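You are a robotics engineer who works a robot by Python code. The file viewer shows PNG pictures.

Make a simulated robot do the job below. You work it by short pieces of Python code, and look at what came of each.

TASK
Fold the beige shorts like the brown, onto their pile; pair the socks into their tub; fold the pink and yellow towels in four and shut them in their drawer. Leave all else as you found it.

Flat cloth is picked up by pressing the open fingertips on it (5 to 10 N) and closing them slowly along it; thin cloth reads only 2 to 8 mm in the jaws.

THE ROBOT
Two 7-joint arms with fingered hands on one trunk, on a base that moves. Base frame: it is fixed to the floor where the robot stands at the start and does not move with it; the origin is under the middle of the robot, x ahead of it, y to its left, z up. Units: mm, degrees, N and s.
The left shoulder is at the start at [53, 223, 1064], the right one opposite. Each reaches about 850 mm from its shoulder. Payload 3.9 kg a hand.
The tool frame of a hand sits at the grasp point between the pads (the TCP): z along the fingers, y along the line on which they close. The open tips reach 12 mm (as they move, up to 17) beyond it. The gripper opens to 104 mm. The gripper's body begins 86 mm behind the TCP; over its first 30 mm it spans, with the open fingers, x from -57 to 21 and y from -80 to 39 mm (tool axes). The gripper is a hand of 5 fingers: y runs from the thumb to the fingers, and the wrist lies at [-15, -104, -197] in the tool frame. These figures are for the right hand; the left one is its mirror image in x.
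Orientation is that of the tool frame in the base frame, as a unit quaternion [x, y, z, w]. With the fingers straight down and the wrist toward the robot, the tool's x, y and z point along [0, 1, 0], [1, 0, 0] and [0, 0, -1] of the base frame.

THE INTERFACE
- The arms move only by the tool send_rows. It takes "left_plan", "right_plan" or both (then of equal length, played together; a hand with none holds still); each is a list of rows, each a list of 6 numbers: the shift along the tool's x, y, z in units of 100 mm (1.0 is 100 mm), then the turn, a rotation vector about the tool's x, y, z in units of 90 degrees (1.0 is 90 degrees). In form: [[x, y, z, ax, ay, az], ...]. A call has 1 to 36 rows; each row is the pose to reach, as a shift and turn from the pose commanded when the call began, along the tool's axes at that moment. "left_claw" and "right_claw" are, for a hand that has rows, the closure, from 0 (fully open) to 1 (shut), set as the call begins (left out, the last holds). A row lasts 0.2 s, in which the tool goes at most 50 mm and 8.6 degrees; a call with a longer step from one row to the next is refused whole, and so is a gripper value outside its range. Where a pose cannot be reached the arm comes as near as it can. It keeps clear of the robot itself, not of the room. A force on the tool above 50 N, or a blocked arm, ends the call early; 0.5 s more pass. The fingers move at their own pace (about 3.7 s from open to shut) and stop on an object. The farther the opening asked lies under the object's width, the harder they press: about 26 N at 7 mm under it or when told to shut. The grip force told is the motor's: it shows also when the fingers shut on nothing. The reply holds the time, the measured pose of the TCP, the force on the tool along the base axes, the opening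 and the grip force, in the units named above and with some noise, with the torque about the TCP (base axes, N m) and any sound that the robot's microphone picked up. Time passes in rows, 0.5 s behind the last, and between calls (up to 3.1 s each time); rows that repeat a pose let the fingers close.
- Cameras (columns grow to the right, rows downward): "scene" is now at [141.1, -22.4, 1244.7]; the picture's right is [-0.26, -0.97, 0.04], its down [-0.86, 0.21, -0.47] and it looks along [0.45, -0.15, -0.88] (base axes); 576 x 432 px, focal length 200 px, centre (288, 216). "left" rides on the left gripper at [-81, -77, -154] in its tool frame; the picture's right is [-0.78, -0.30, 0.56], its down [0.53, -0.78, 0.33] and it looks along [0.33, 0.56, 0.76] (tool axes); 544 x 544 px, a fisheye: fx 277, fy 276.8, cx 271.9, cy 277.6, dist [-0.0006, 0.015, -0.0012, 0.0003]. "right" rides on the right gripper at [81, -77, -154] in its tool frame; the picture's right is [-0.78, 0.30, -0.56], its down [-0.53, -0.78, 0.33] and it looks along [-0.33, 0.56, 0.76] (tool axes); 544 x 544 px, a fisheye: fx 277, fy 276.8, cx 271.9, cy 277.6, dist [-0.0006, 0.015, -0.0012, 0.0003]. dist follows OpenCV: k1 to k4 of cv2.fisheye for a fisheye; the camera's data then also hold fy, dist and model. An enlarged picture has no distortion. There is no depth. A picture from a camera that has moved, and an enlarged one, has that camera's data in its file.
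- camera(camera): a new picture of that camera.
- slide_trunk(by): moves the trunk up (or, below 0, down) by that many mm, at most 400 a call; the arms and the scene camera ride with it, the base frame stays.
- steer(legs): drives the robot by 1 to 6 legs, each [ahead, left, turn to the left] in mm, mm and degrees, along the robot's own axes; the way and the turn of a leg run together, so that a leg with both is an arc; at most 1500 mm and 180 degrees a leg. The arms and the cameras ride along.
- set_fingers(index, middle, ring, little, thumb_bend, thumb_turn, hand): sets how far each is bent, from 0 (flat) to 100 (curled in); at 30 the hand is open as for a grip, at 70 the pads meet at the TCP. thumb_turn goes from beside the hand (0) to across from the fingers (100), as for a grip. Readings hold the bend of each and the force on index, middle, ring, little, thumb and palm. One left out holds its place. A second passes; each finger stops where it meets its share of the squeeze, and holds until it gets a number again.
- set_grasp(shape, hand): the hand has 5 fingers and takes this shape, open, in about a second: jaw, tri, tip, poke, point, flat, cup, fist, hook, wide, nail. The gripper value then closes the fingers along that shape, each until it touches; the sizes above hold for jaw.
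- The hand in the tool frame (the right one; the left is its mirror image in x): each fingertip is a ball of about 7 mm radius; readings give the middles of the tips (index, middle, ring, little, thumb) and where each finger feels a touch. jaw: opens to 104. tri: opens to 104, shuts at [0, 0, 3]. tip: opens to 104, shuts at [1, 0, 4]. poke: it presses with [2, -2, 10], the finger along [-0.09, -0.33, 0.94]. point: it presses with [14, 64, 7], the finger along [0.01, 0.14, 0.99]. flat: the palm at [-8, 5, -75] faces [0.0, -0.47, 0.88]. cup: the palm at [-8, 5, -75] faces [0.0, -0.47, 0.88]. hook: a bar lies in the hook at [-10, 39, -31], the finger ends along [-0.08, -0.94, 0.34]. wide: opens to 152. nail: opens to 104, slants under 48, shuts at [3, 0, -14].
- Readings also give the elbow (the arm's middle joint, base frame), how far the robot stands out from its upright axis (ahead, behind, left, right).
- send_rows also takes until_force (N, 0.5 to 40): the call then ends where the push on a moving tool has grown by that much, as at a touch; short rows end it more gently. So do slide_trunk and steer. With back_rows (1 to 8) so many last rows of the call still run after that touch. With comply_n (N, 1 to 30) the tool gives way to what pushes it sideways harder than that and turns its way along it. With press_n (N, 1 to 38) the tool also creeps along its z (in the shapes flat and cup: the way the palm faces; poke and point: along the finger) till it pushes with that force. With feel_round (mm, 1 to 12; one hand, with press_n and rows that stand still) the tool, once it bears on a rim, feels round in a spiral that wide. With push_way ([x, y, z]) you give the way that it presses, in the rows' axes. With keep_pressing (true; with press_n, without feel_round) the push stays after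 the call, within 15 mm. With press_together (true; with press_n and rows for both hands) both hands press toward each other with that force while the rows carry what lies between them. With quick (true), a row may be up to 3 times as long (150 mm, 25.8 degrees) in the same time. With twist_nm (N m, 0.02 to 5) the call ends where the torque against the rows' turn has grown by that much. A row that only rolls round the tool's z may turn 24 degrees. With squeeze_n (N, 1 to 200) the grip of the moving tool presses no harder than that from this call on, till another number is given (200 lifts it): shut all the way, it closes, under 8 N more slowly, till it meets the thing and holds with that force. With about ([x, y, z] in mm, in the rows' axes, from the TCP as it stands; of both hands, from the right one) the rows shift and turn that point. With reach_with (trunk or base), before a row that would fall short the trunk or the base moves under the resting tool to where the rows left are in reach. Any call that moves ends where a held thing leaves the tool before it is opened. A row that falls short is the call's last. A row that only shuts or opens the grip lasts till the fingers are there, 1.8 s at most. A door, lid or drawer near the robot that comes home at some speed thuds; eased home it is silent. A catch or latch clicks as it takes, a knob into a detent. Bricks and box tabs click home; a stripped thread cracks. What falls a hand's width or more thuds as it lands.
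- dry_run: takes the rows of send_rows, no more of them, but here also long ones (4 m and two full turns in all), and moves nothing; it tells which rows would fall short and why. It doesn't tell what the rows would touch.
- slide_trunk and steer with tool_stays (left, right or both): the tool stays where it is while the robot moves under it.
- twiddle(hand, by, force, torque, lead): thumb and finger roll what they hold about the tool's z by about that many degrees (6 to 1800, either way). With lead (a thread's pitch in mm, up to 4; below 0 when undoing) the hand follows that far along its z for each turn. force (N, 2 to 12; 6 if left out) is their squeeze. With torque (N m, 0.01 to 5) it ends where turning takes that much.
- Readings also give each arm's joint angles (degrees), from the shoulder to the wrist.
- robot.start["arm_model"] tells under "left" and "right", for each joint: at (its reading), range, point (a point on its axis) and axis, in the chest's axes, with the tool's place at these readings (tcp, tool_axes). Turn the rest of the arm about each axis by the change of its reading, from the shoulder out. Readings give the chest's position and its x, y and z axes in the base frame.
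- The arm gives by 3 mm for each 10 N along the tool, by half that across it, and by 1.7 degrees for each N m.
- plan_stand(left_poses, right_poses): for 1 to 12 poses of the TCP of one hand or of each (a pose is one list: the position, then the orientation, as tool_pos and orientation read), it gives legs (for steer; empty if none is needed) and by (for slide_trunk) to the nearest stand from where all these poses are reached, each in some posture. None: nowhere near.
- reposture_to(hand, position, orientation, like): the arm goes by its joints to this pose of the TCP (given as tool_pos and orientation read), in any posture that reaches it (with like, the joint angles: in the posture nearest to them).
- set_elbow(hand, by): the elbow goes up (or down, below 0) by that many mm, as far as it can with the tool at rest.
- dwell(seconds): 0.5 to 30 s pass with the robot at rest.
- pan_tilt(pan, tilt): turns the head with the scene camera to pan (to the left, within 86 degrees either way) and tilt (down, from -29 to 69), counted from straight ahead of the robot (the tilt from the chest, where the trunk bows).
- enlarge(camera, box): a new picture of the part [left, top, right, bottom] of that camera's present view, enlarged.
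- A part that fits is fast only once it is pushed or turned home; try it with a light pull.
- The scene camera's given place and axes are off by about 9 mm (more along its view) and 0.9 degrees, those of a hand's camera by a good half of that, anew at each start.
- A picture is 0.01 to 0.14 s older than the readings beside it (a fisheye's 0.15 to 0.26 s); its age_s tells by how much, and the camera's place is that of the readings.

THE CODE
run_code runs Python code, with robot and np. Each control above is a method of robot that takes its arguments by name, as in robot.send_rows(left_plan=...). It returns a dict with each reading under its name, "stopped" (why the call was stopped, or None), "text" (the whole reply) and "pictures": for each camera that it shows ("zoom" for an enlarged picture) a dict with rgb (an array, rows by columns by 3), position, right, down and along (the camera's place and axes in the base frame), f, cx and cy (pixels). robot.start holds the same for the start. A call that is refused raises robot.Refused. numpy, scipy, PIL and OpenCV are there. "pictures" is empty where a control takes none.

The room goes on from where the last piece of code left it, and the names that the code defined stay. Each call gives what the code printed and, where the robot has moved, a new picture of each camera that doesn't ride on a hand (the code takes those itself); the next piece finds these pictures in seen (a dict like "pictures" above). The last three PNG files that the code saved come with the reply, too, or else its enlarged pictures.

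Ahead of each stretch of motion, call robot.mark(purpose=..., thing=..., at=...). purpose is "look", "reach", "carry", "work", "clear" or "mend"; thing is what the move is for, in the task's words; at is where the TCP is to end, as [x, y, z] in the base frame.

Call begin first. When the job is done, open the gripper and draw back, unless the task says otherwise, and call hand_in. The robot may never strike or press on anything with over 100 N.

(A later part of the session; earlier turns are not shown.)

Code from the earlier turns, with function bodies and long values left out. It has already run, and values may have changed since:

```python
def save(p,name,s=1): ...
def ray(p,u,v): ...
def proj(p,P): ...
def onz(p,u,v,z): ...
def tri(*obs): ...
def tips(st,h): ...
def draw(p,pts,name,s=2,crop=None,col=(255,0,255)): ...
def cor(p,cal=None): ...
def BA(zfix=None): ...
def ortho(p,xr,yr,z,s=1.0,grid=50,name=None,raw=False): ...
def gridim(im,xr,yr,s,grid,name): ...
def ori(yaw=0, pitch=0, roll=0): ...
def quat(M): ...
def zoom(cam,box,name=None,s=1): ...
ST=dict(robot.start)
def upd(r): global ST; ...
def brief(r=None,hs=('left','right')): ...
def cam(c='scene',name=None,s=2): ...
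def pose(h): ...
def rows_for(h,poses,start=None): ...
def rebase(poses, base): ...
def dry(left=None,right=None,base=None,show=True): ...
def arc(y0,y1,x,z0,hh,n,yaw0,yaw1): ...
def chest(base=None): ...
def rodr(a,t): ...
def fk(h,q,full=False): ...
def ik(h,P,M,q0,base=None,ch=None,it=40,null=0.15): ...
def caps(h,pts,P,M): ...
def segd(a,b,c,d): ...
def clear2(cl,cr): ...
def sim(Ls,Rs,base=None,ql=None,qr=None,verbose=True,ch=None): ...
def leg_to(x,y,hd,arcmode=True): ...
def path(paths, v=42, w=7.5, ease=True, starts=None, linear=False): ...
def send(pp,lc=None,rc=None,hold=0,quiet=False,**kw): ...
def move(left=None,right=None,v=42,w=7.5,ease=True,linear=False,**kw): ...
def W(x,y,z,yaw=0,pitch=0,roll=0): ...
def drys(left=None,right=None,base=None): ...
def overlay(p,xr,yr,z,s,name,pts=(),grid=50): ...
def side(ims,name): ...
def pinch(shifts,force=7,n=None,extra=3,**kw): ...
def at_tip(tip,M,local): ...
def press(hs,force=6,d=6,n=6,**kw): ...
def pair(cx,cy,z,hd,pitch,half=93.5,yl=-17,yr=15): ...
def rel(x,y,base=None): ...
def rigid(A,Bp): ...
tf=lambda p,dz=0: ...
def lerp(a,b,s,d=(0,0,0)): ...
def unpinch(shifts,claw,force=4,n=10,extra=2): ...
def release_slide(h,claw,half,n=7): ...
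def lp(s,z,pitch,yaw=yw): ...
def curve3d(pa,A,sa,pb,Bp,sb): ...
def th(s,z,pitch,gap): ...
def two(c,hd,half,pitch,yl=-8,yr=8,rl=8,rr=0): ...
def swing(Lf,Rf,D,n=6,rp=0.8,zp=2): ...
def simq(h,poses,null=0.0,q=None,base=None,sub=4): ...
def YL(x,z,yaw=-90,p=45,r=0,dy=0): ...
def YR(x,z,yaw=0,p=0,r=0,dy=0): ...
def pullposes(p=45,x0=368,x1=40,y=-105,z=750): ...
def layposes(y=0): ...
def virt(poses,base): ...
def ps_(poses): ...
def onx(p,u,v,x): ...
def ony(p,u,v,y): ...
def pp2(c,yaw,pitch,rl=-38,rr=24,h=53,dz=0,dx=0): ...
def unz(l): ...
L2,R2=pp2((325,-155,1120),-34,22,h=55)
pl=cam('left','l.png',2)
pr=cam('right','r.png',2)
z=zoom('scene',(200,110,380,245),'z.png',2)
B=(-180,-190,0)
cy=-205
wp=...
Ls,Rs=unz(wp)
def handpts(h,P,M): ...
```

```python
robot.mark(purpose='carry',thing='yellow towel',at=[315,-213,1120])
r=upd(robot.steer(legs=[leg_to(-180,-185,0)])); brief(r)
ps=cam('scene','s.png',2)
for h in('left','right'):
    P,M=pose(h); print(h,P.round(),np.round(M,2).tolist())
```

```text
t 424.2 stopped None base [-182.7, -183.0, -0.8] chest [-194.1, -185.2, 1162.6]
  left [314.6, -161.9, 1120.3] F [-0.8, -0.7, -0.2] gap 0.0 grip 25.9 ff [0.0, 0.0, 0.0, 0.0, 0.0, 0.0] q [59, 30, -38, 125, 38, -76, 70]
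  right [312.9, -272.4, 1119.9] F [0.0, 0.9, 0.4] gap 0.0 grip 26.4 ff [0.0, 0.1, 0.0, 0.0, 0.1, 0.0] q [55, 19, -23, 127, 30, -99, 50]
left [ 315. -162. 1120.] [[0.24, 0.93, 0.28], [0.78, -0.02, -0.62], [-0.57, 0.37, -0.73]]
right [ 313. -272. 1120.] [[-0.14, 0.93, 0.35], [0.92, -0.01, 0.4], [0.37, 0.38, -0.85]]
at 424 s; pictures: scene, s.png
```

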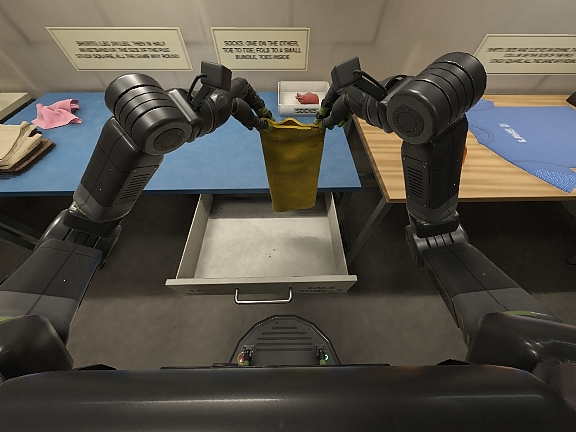

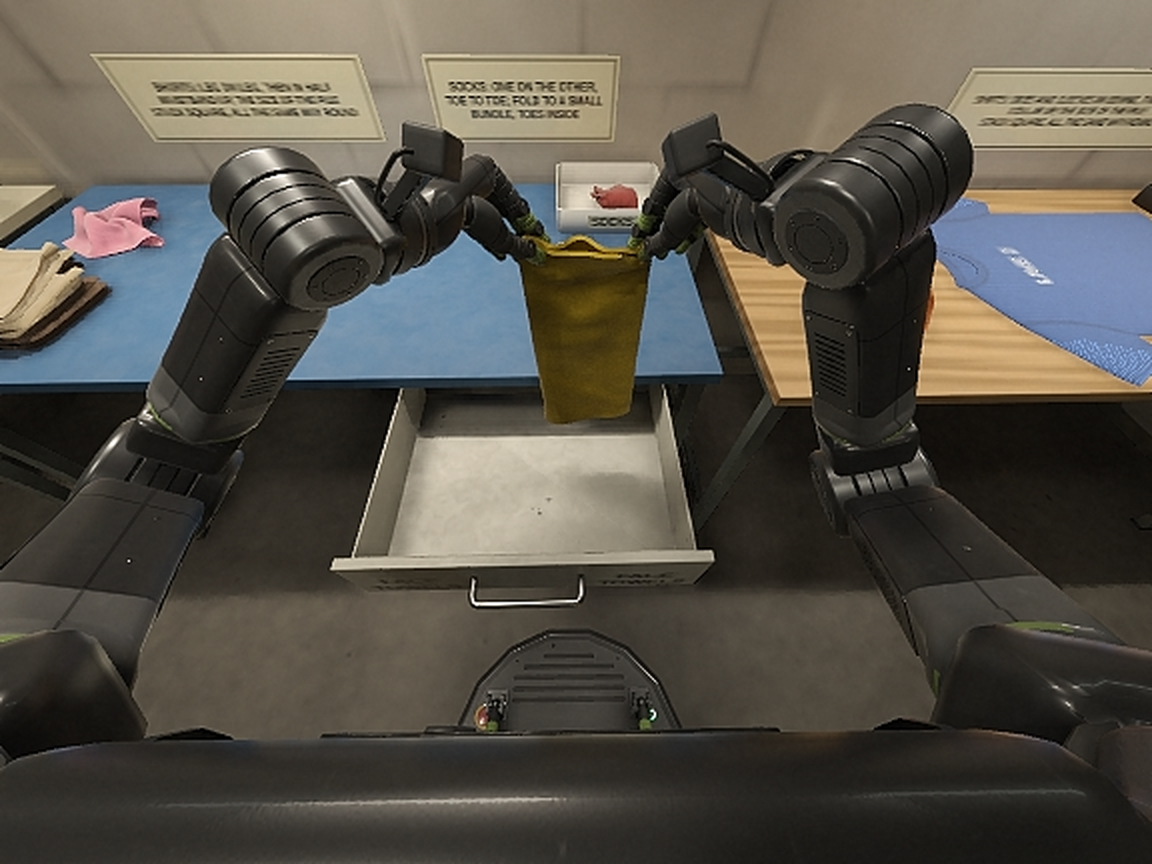

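```python
c=cor(ps)
for u,v,zz in[(665,395,777),(696,545,777),(401,395,777),(356,552,777),(525,555,784),(525,378,820),(417,436,670),(655,432,670)]:
    print(u,v,np.round(onz(c,u/2,v/2,zz)))
```

```text
665 395 [ 395. -376.  777.]
696 545 [ 107. -379.  777.]
401 395 [403. 120. 777.]
356 552 [106. 119. 777.]
525 555 [  95. -128.  784.]
525 378 [ 403. -116.  820.]
417 436 [382. 121. 670.]
655 432 [ 384. -373.  670.]
at 424 s; pictures: none, as the robot has not moved
```

```python
cy=-207
robot.mark(purpose='work',thing='yellow towel',at=[195,cy,835])
wp=[pp2((352,cy,1060),0,22,h=55),pp2((368,cy,975),0,20,h=55),pp2((352,cy,940),0,20,h=55),pp2((265,cy,903),0,18,h=55),pp2((195,cy,838),0,12,h=55)]
Ls,Rs=unz(wp)
r=move(left=Ls,right=Rs,v=28,w=6)
pl=cam('left','l.png',2); pr=cam('right','r.png',2); z=zoom('scene',(200,170,380,305),'z.png',2)
```

```text
t 428.6 stopped None base [-182.7, -183.1, -0.8] chest [-196.4, -184.6, 1162.9]
  left [195.3, -151.6, 837.9] F [-0.6, -0.3, -0.4] gap 0.0 grip 26.1 ff [0.0, 0.0, 0.0, 0.0, 0.1, 0.1] q [10, 37, -44, 130, 6, -50, 74]
  right [195.1, -261.1, 838.3] F [0.1, 0.8, 0.6] gap 0.0 grip 25.8 ff [0.0, 0.0, 0.0, 0.0, 0.0, 0.0] q [3, 27, -31, 134, 6, -66, 51]
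   ["left joints allow a turn about the tool's z of: [320.0, -70.0]", "right joints allow a turn about the tool's z of: [60.0, -60.0]"]
at 429 s; pictures: scene, l.png, r.png, z.png
```

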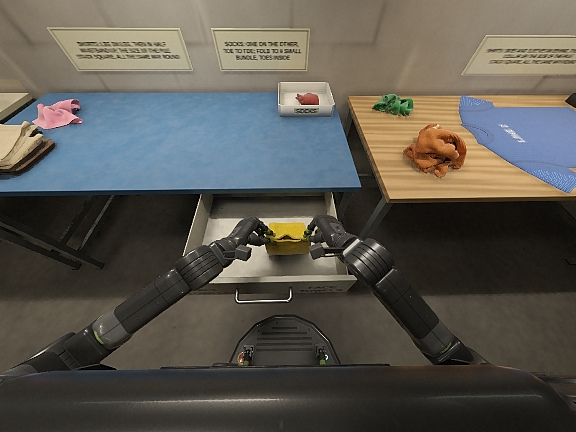

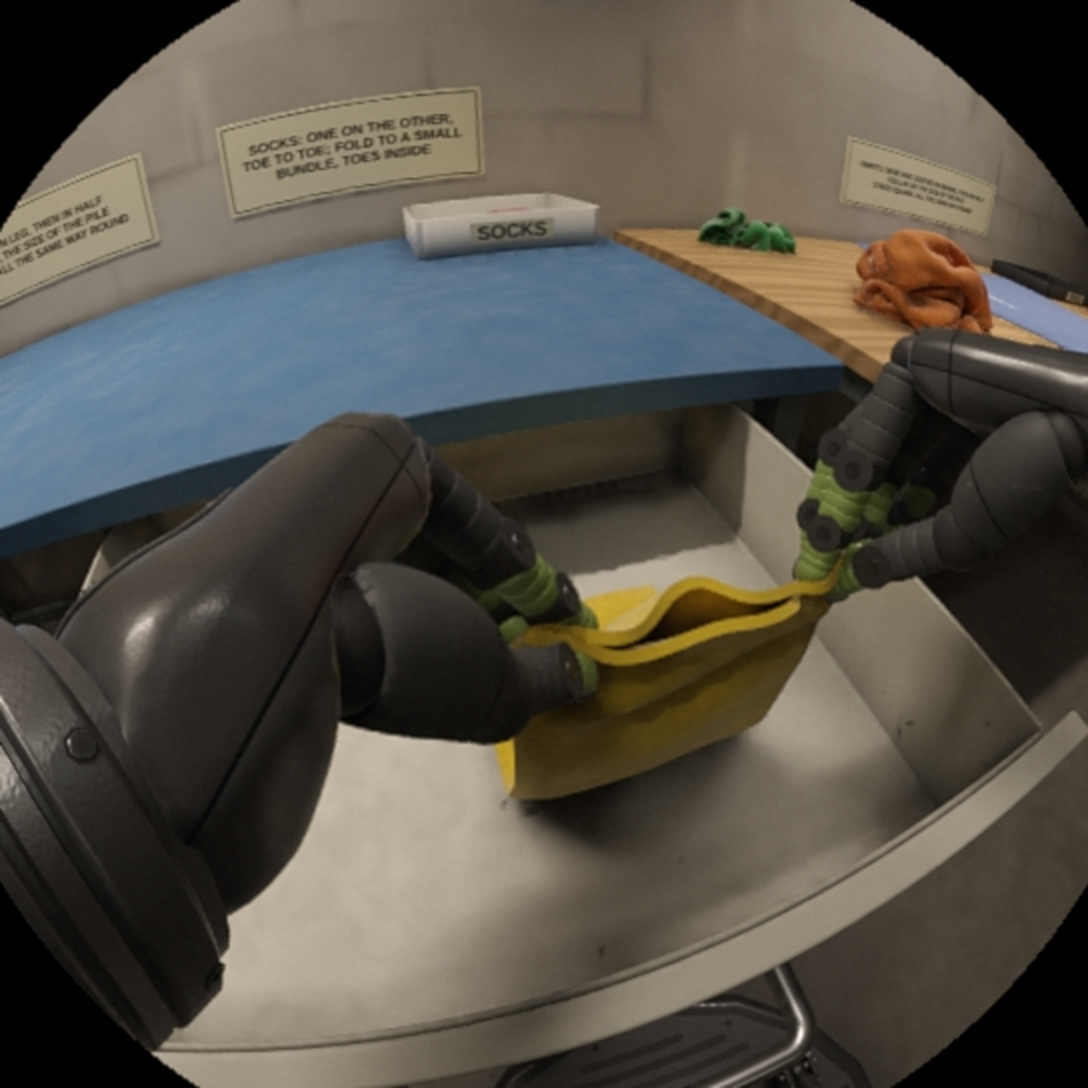

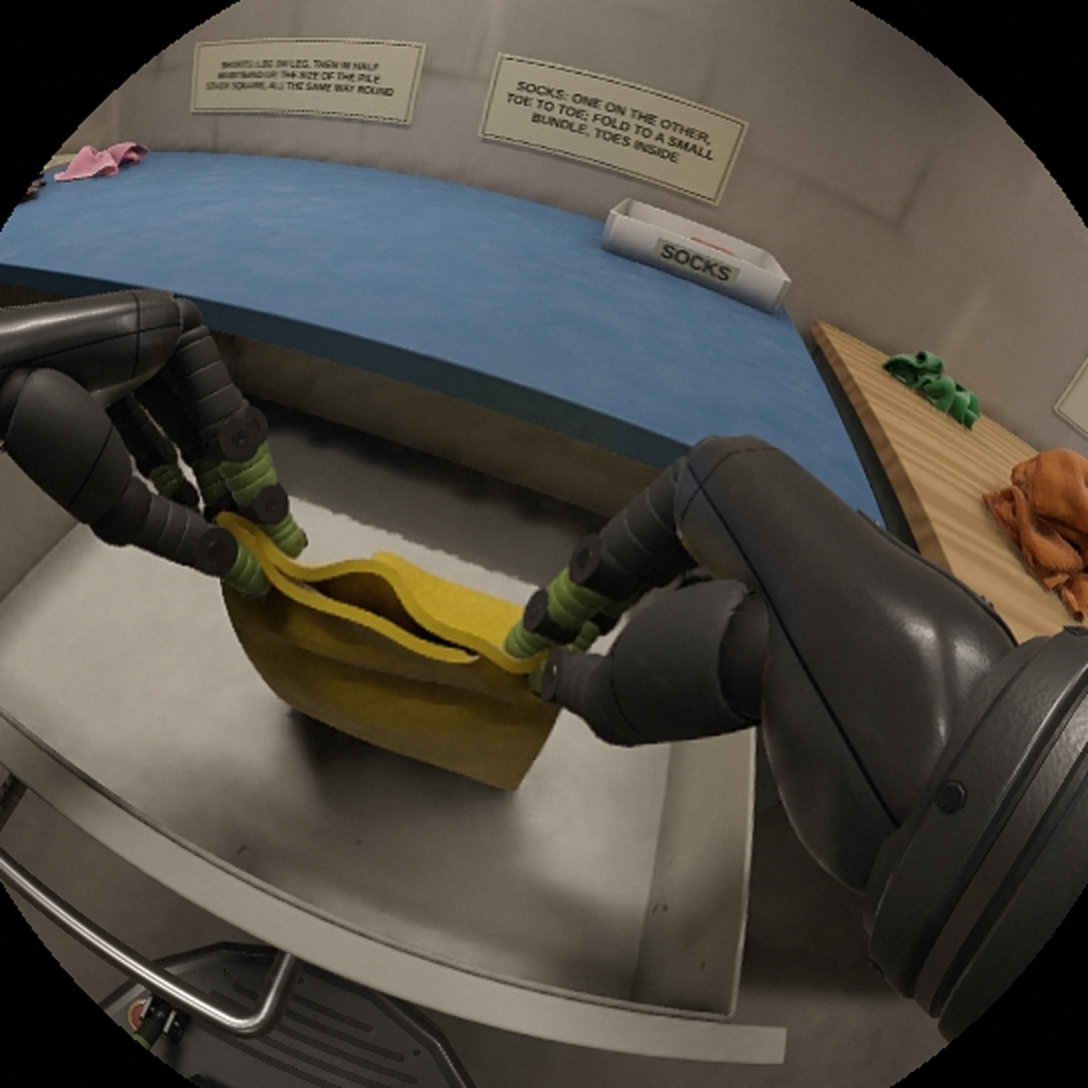

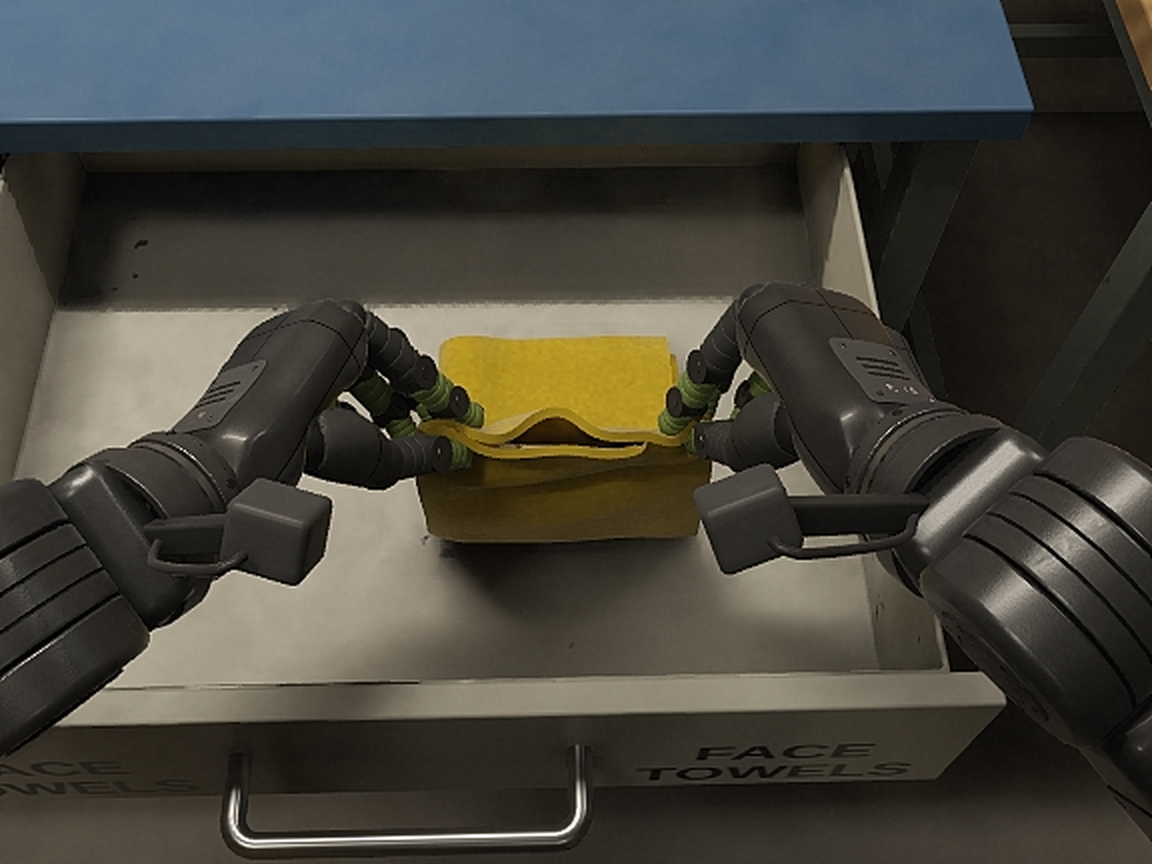

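```python
c=cor(z)
for u,v,zz in[(441,339,682),(555,337,682),(667,337,682),(676,355,676),(441,380,682),(677,380,676)]:
    print(u,v,np.round(onz(c,u/2,v/2,zz)))
print(tri((c,667/2,337/2),(cor(pl),654/2,587/2)), tri((c,443/2,339/2),(cor(pr),378/2,553/2)))
z2=zoom('scene',(255,212,325,264),'z2.png',2)
# top edge ends
print(tri((c,420/2,425/2),(cor(pr),218/2,518/2)))
print(tri((c,694/2,432/2),(cor(pl),842/2,556/2)))
```

```text
441 339 [ 346. -130.  682.]
555 337 [ 346. -202.  682.]
667 337 [ 345. -272.  682.]
676 355 [ 335. -277.  676.]
441 380 [ 316. -131.  682.]
677 380 [ 317. -277.  676.]
(array([ 344.8, -272.1,  681.4]), [0.3, 0.3]) (array([ 345.5, -130.6,  680.2]), [1.1, 1.1])
(array([ 188.5, -137.3,  852.2]), [1.6, 1.6])
(array([ 189.5, -260.5,  848.2]), [2.4, 2.4])
at 429 s; pictures: z2.png
```

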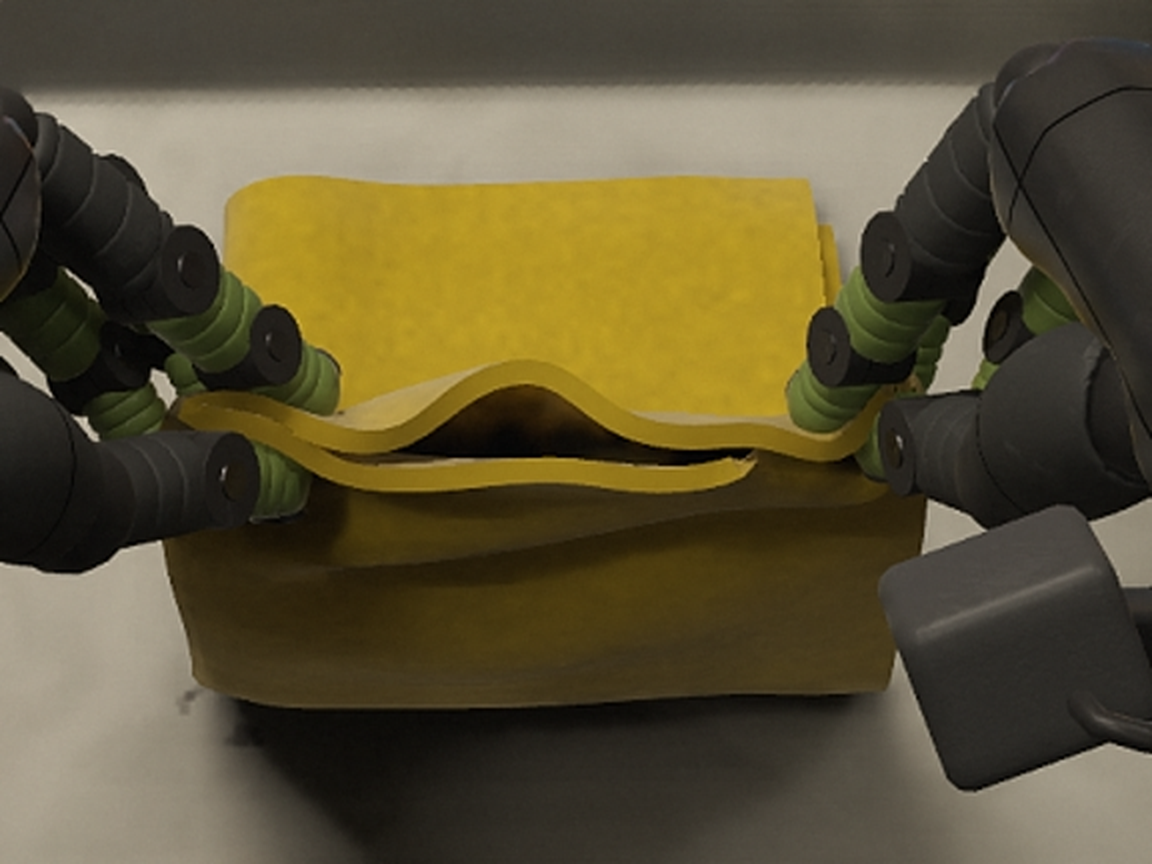

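```python
cy=-206
robot.mark(purpose='work',thing='yellow towel',at=[325,cy,708])
wp=[pp2((228,cy,808),0,5,h=55),pp2((288,cy,765),0,-5,h=55),pp2((325,cy,709),0,-12,h=55)]
Ls,Rs=unz(wp)
for h,ps_l in(('left',Ls),('right',Rs)): print(handpts(h,*ps_l[-1]).round()[[3,7,8,9,10,13]].tolist())
r=move(left=Ls,right=Rs,v=22,w=5,until_force=8)
pl=cam('left','l.png',2); pr=cam('right','r.png',2); z=zoom('scene',(245,195,335,263),'z.png',2)
```

```text
[[375.0, -35.0, 756.0], [385.0, -96.0, 803.0], [370.0, -84.0, 704.0], [379.0, -139.0, 746.0], [334.0, -109.0, 680.0], [272.0, -26.0, 788.0]]
[[380.0, -360.0, 782.0], [387.0, -289.0, 813.0], [373.0, -325.0, 720.0], [379.0, -261.0, 748.0], [336.0, -309.0, 690.0], [278.0, -366.0, 815.0]]
t 437.2 stopped None base [-182.7, -183.1, -0.8] chest [-194.6, -184.7, 1162.6]
  left [324.2, -151.4, 708.7] F [-0.6, -0.1, 0.3] gap 0.0 grip 25.9 ff [0.1, 0.1, 0.0, 0.0, 0.0, 0.1] q [34, 26, -52, 82, 47, -44, 54]
  right [325.0, -261.1, 708.0] F [-0.1, 0.3, 0.9] gap 0.0 grip 26.5 ff [0.0, 0.0, 0.1, 0.1, 0.0, 0.0] q [28, 17, -33, 85, 31, -65, 39]
   ["left joints allow a turn about the tool's z of: [20.0, -120.0]", "right joints allow a turn about the tool's z of: [110.0, -90.0]"]
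at 437 s; pictures: scene, l.png, r.png, z.png
```

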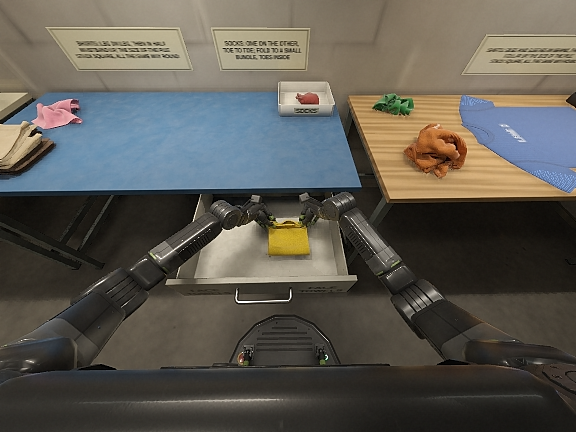

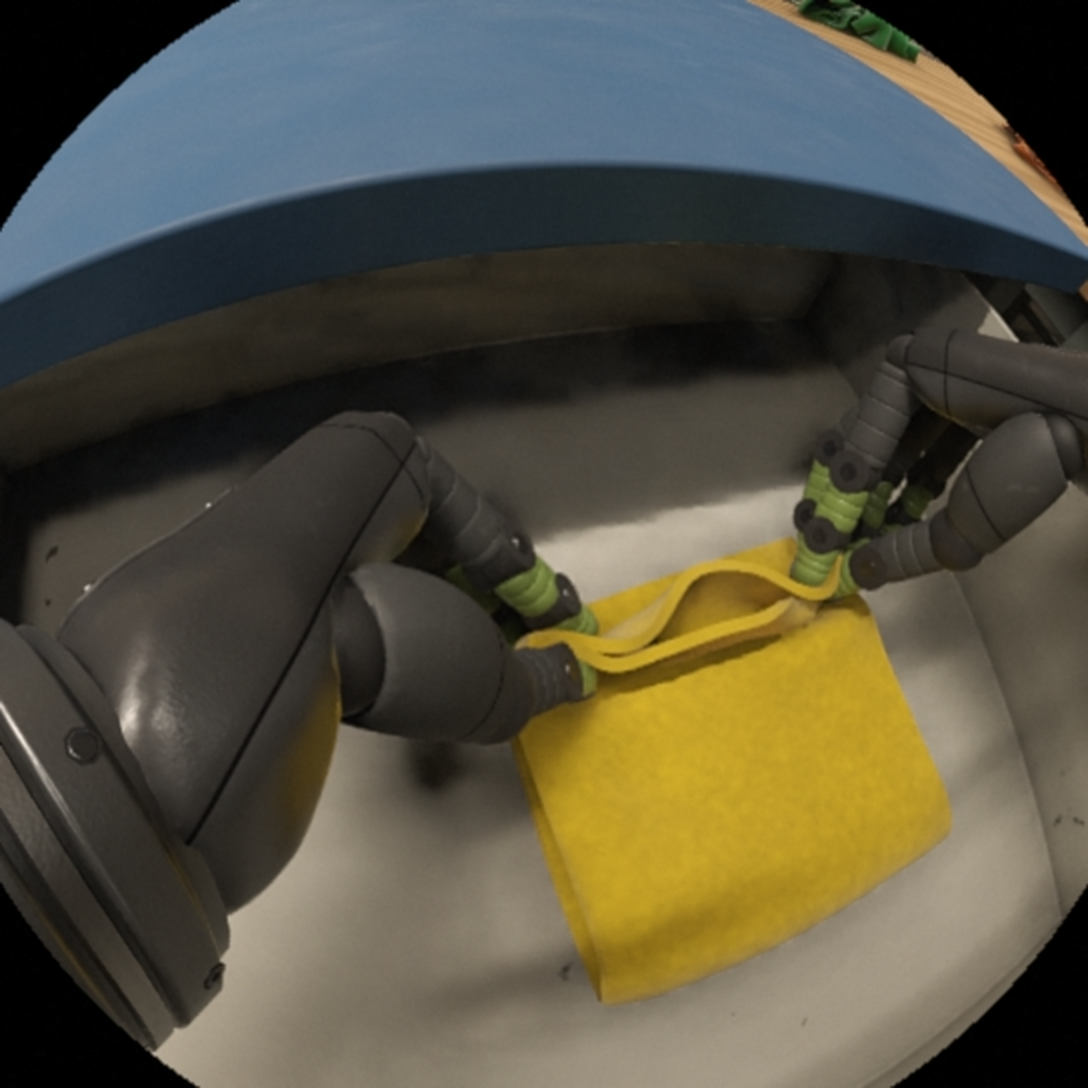

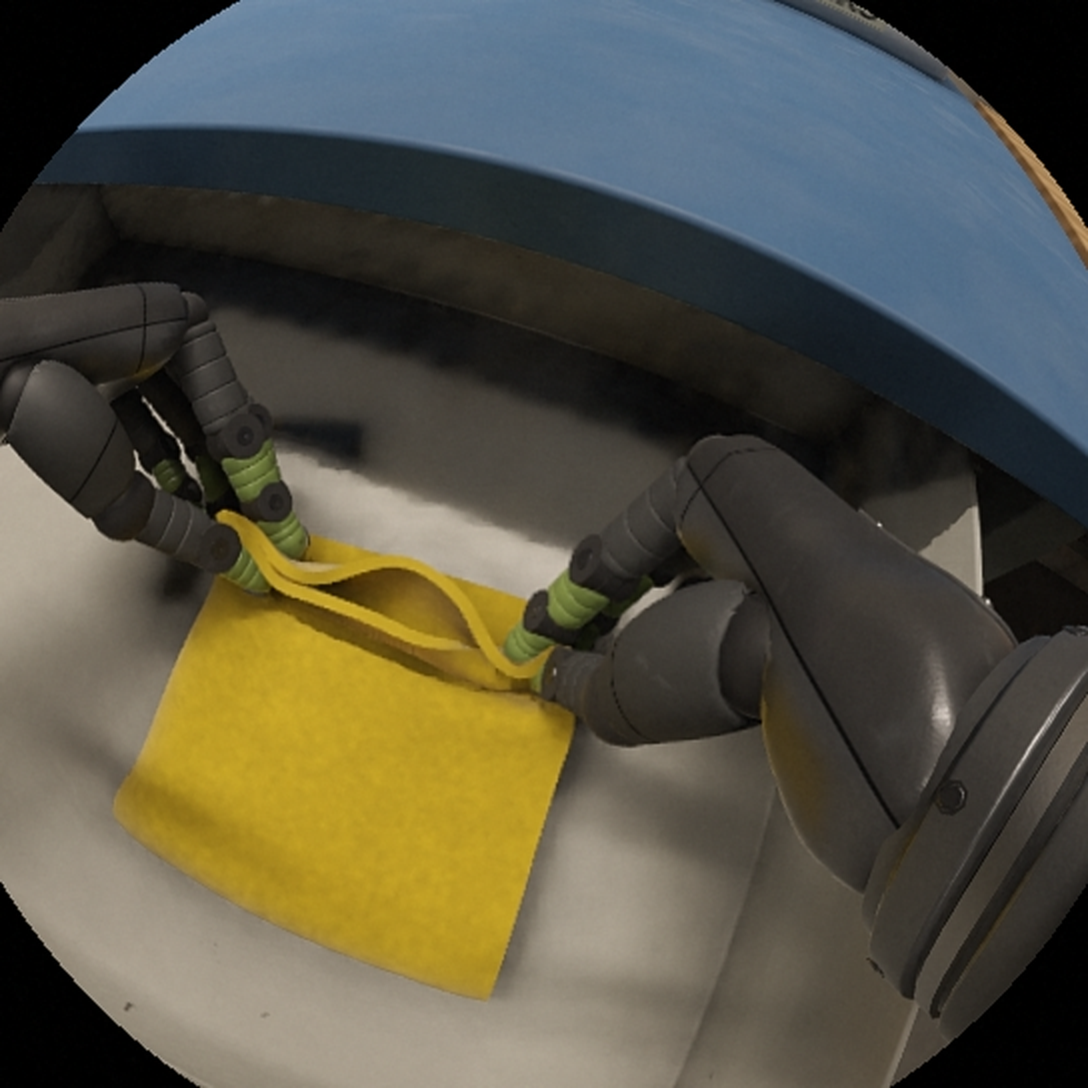

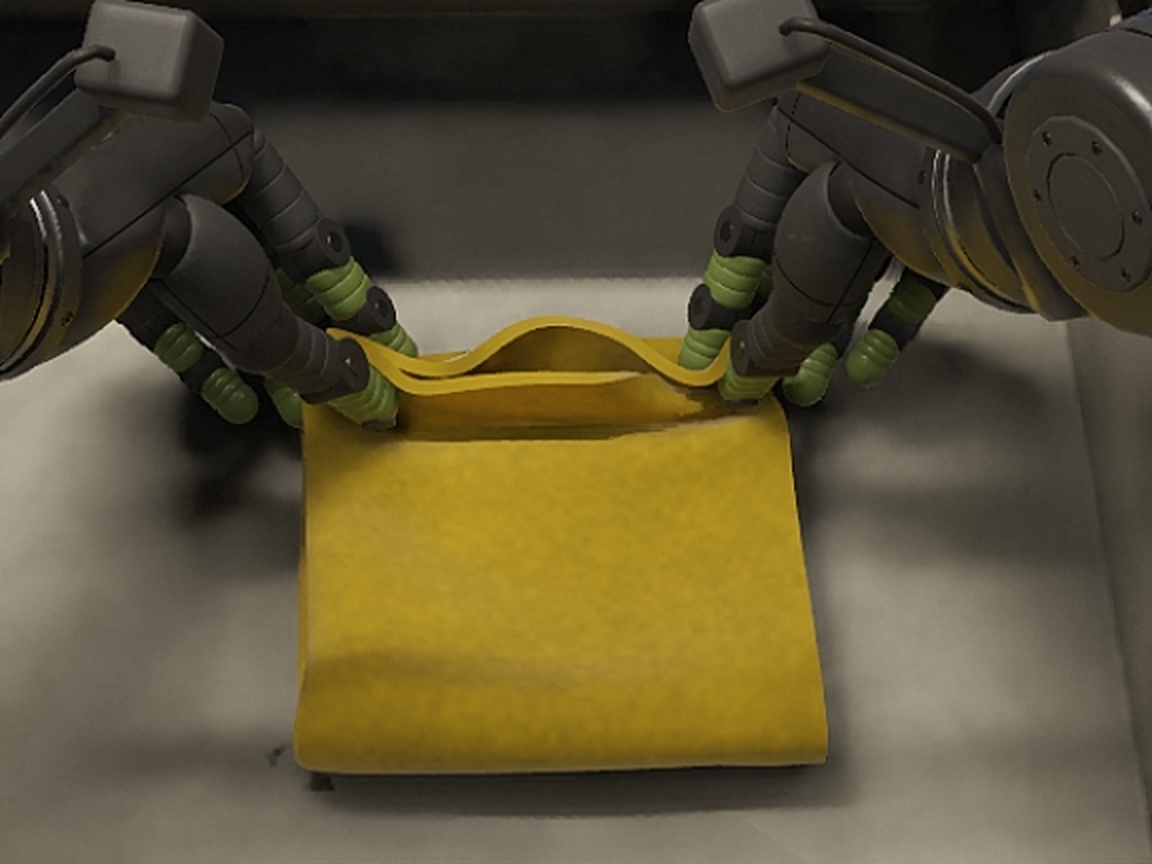

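```python
c=cor(z)
K,_e=tri((c,238/2,110/2),(cor(pr),180/2,292/2)); print(K,_e, (pose('left')[1].T@(K-pose('left')[0])).round())
K,_e=tri((c,780/2,100/2),(cor(pl),900/2,342/2)); print(K,_e, (pose('right')[1].T@(K-pose('right')[0])).round())
for u,v,zz in[(297,765,688),(827,762,688),(680,338,682),(420,352,682)]: print(np.round(onz(c,u/2,v/2,zz)))
for h in('left','right'): print(tips(ST,h).round().tolist())
```

```text
[ 366.8 -116.3  781.7] [0.8, 0.8] [-22.  26. -85.]
[ 368.1 -272.3  783.6] [2.0, 2.0] [ 23.  27. -80.]
[ 205. -132.  688.]
[ 203. -282.  688.]
[ 350. -248.  682.]
[ 346. -165.  682.]
[[328.0, -160.0, 707.0], [327.0, -145.0, 696.0], [321.0, -129.0, 692.0], [323.0, -110.0, 692.0], [314.0, -153.0, 707.0]]
[[326.0, -255.0, 708.0], [332.0, -268.0, 695.0], [323.0, -286.0, 699.0], [325.0, -305.0, 702.0], [320.0, -265.0, 705.0]]
at 437 s; pictures: none, as the robot has not moved
```

```python
robot.mark(purpose='clear',thing='yellow towel',at=[335,cy,770])
seq=[pp2((325+19*(i+1)/7,cy,709+2*(i+1)/7),0,-12+9*(i+1)/7,h=55) for i in range(7)]
seq+=[pp2((350,cy,713),0,0,h=57),pp2((356,cy,718),0,4,h=60),pp2((357,cy,730),0,9,h=62),pp2((352,cy,750),0,15,h=63),pp2((340,cy,775),0,20,h=63),pp2((325,cy,800),0,23,h=63),pp2((315,cy,815),0,25,h=63)]
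Ls,Rs=unz(seq)
r=send({'left':Ls,'right':Rs},lc=0.62,rc=0.62)
pl=cam('left','l.png',2); pr=cam('right','r.png',2); z=zoom('scene',(245,195,335,263),'z.png',2)
```

```text
t 441.2 stopped None base [-182.7, -183.1, -0.8] chest [-195.6, -184.6, 1163.0]
  left [315.6, -143.9, 815.2] F [-0.6, 0.7, -0.3] gap 41.2 grip 0.1 ff [0.0, 0.0, 0.0, 0.0, 0.0, 0.0] q [15, 28, -37, 107, 10, -29, 56]
  right [315.4, -270.0, 815.6] F [0.0, -0.3, 0.7] gap 39.6 grip 0.1 ff [0.0, 0.0, 0.0, 0.1, 0.0, 0.0] q [10, 21, -26, 112, 8, -43, 40]
   ["left joints allow a turn about the tool's z of: [310.0, -70.0]", "right joints allow a turn about the tool's z of: [40.0, -50.0]"]
at 441 s; pictures: scene, l.png, r.png, z.png
```

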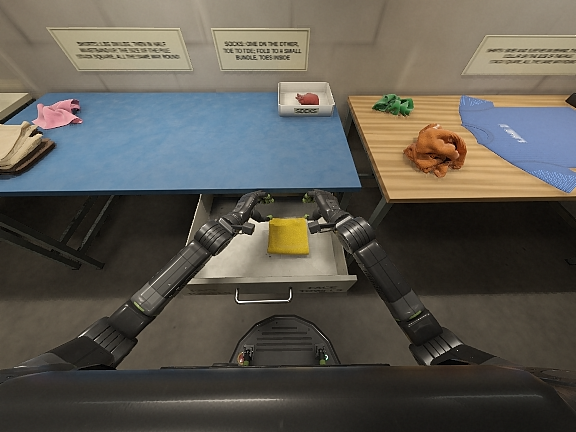

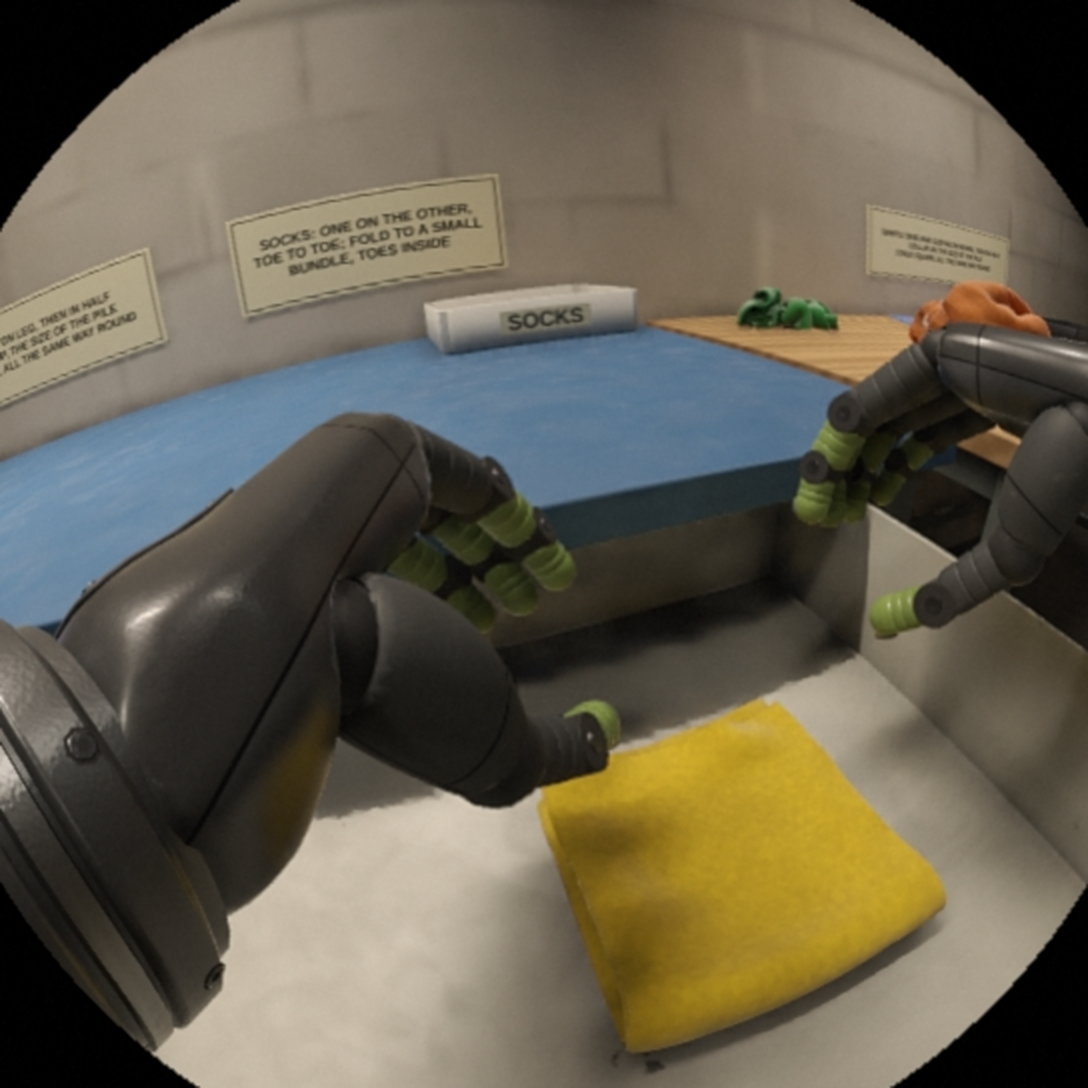

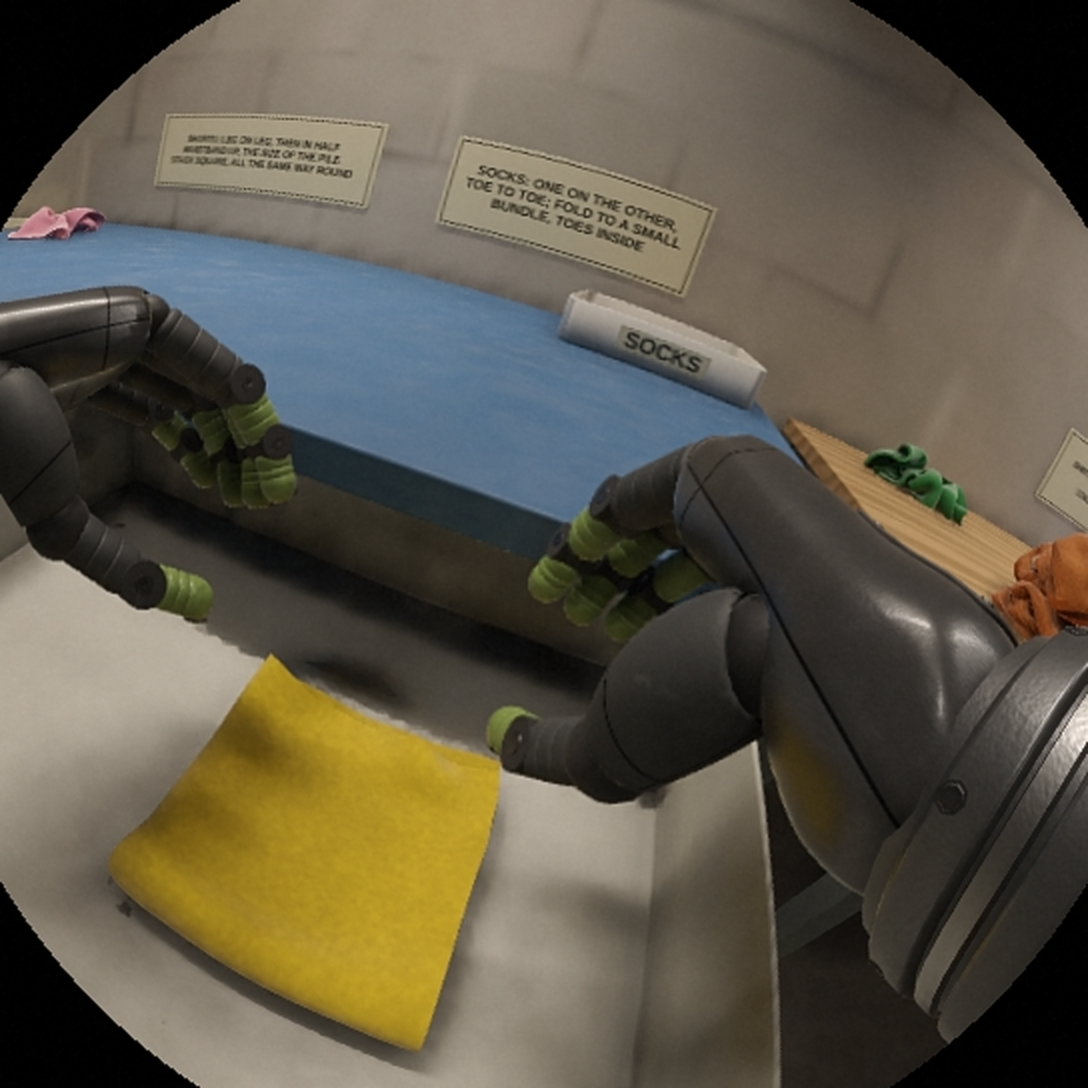

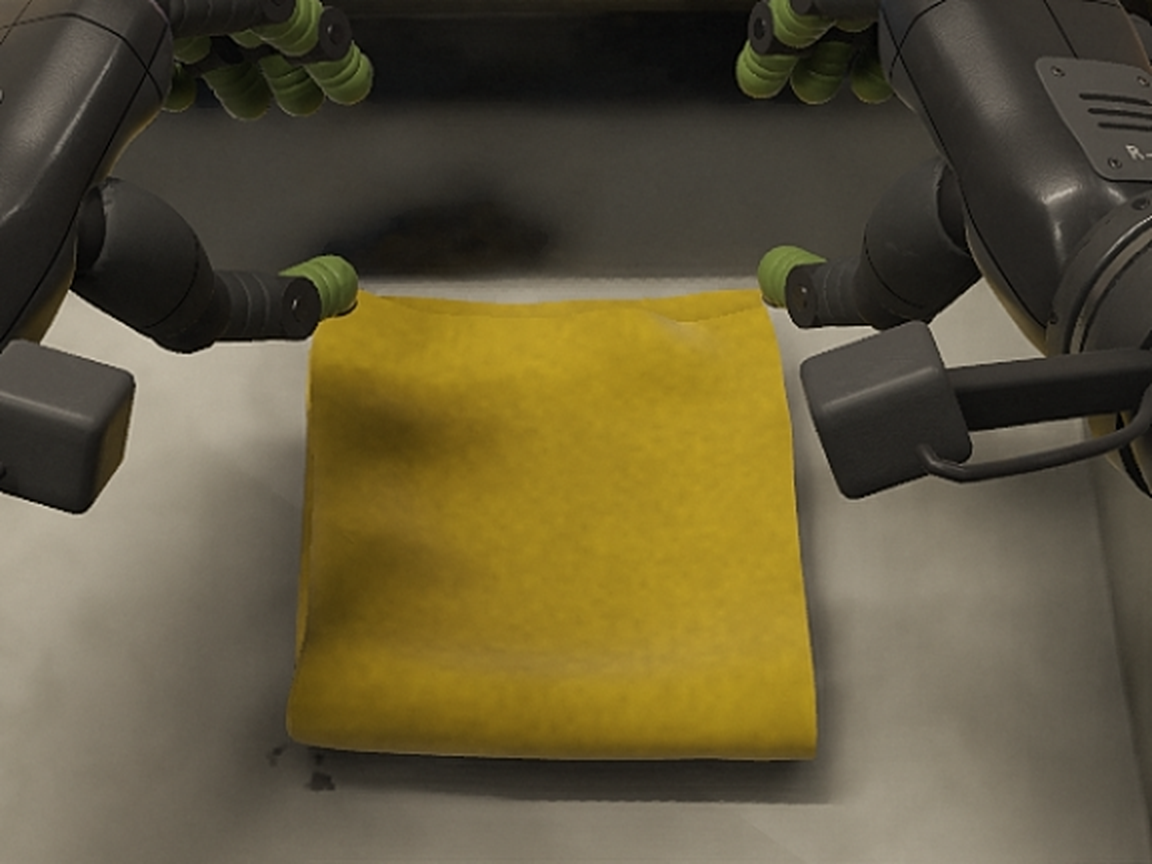

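```python
c=cor(z)
for u,v,zz in[(288,740,688),(816,758,688),(762,291,688),(560,302,688),(560,318,692),(315,335,690)]: print(np.round(onz(c,u/2,v/2,zz)))
print(np.round(onz(cor(pr),272/2,656/2,692)))
zp=zoom('scene',(15,85,105,153),'zp.png',2)
zr=zoom('right',(0,90,70,135),'zr.png',1.5)
```

```text
[ 212. -129.  688.]
[ 204. -279.  688.]
[ 364. -275.  688.]
[ 361. -210.  688.]
[ 352. -210.  692.]
[ 348. -133.  690.]
[ 366. -127.  692.]
at 441 s; pictures: zp.png, zr.png
```

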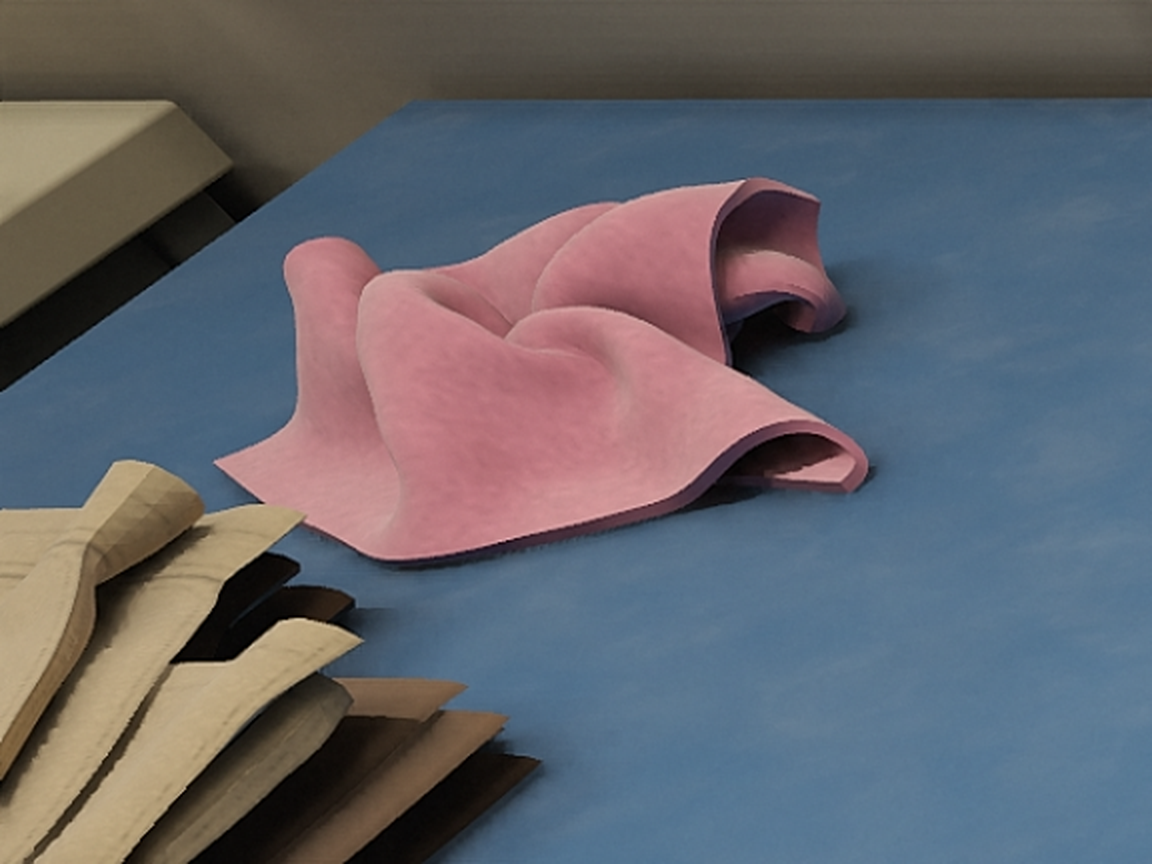

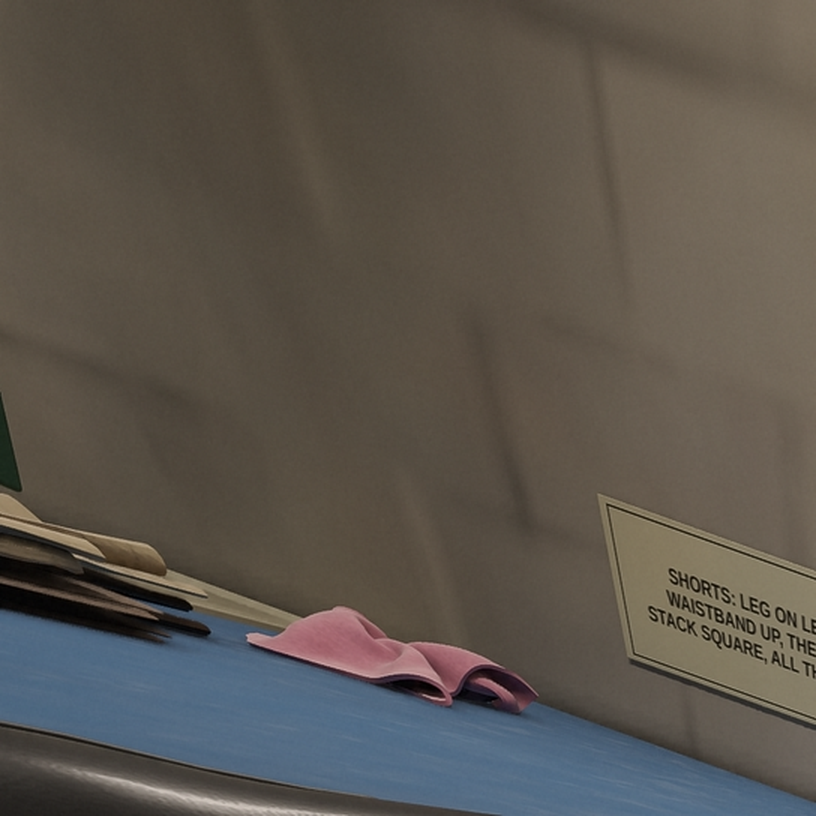

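```python
robot.mark(purpose='reach',thing='pink towel',at=[740,650,1020])
Ls=[W(300,-110,900,0,25,-30),W(270,10,1030,-5,28,-12)]; Rs=[W(300,-280,900,0,25,22),W(260,-320,1030,8,28,12)]
pp=path({'left':Ls,'right':Rs})
print(sim(pp['left'],pp['right'],verbose=False))
r=send(pp,lc=0.4,rc=0.5)
bx,by,bh=ST['robot x, y, heading']
legs=[[30,500,0],[230,290,0],[230,130,0]]
r=upd(robot.steer(legs=legs)); brief(r)
ps=cam('scene','s.png',2)
```

```text
(np.float64(0.0), np.float64(2.7), np.float64(90.0))
t 443.2 stopped None base [-182.7, -183.1, -0.8] chest [-195.6, -184.1, 1163.0]
  left [270.8, 11.5, 1029.7] F [-0.6, 0.7, -0.2] gap 60.4 grip 0.1 ff [0.1, 0.1, 0.0, 0.0, 0.0, 0.1] q [30, 57, -20, 140, 34, -69, 53]
  right [259.0, -320.3, 1029.8] F [-0.1, 0.0, 0.4] gap 50.0 grip 0.1 ff [0.0, 0.0, 0.0, 0.1, 0.0, 0.0] q [30, 30, -18, 142, 25, -86, 39]
   ["left joints allow a turn about the tool's z of: [240.0, -50.0]", "right joints allow a turn about the tool's z of: [40.0, -250.0]"]
t 450.2 stopped None base [318.4, 732.8, -0.6] chest [301.4, 736.2, 1163.1]
  left [767.5, 930.9, 1028.8] F [-0.3, 0.3, -0.5] gap 60.4 grip 0.0 ff [0.1, 0.0, 0.0, 0.1, 0.0, 0.1] q [30, 56, -20, 140, 34, -69, 54]
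  right [756.2, 600.0, 1029.2] F [-0.1, -0.5, 0.4] gap 50.0 grip 0.0 ff [0.1, 0.0, 0.1, 0.0, 0.0, 0.0] q [30, 30, -18, 142, 25, -86, 39]
at 450 s; pictures: scene, s.png
```

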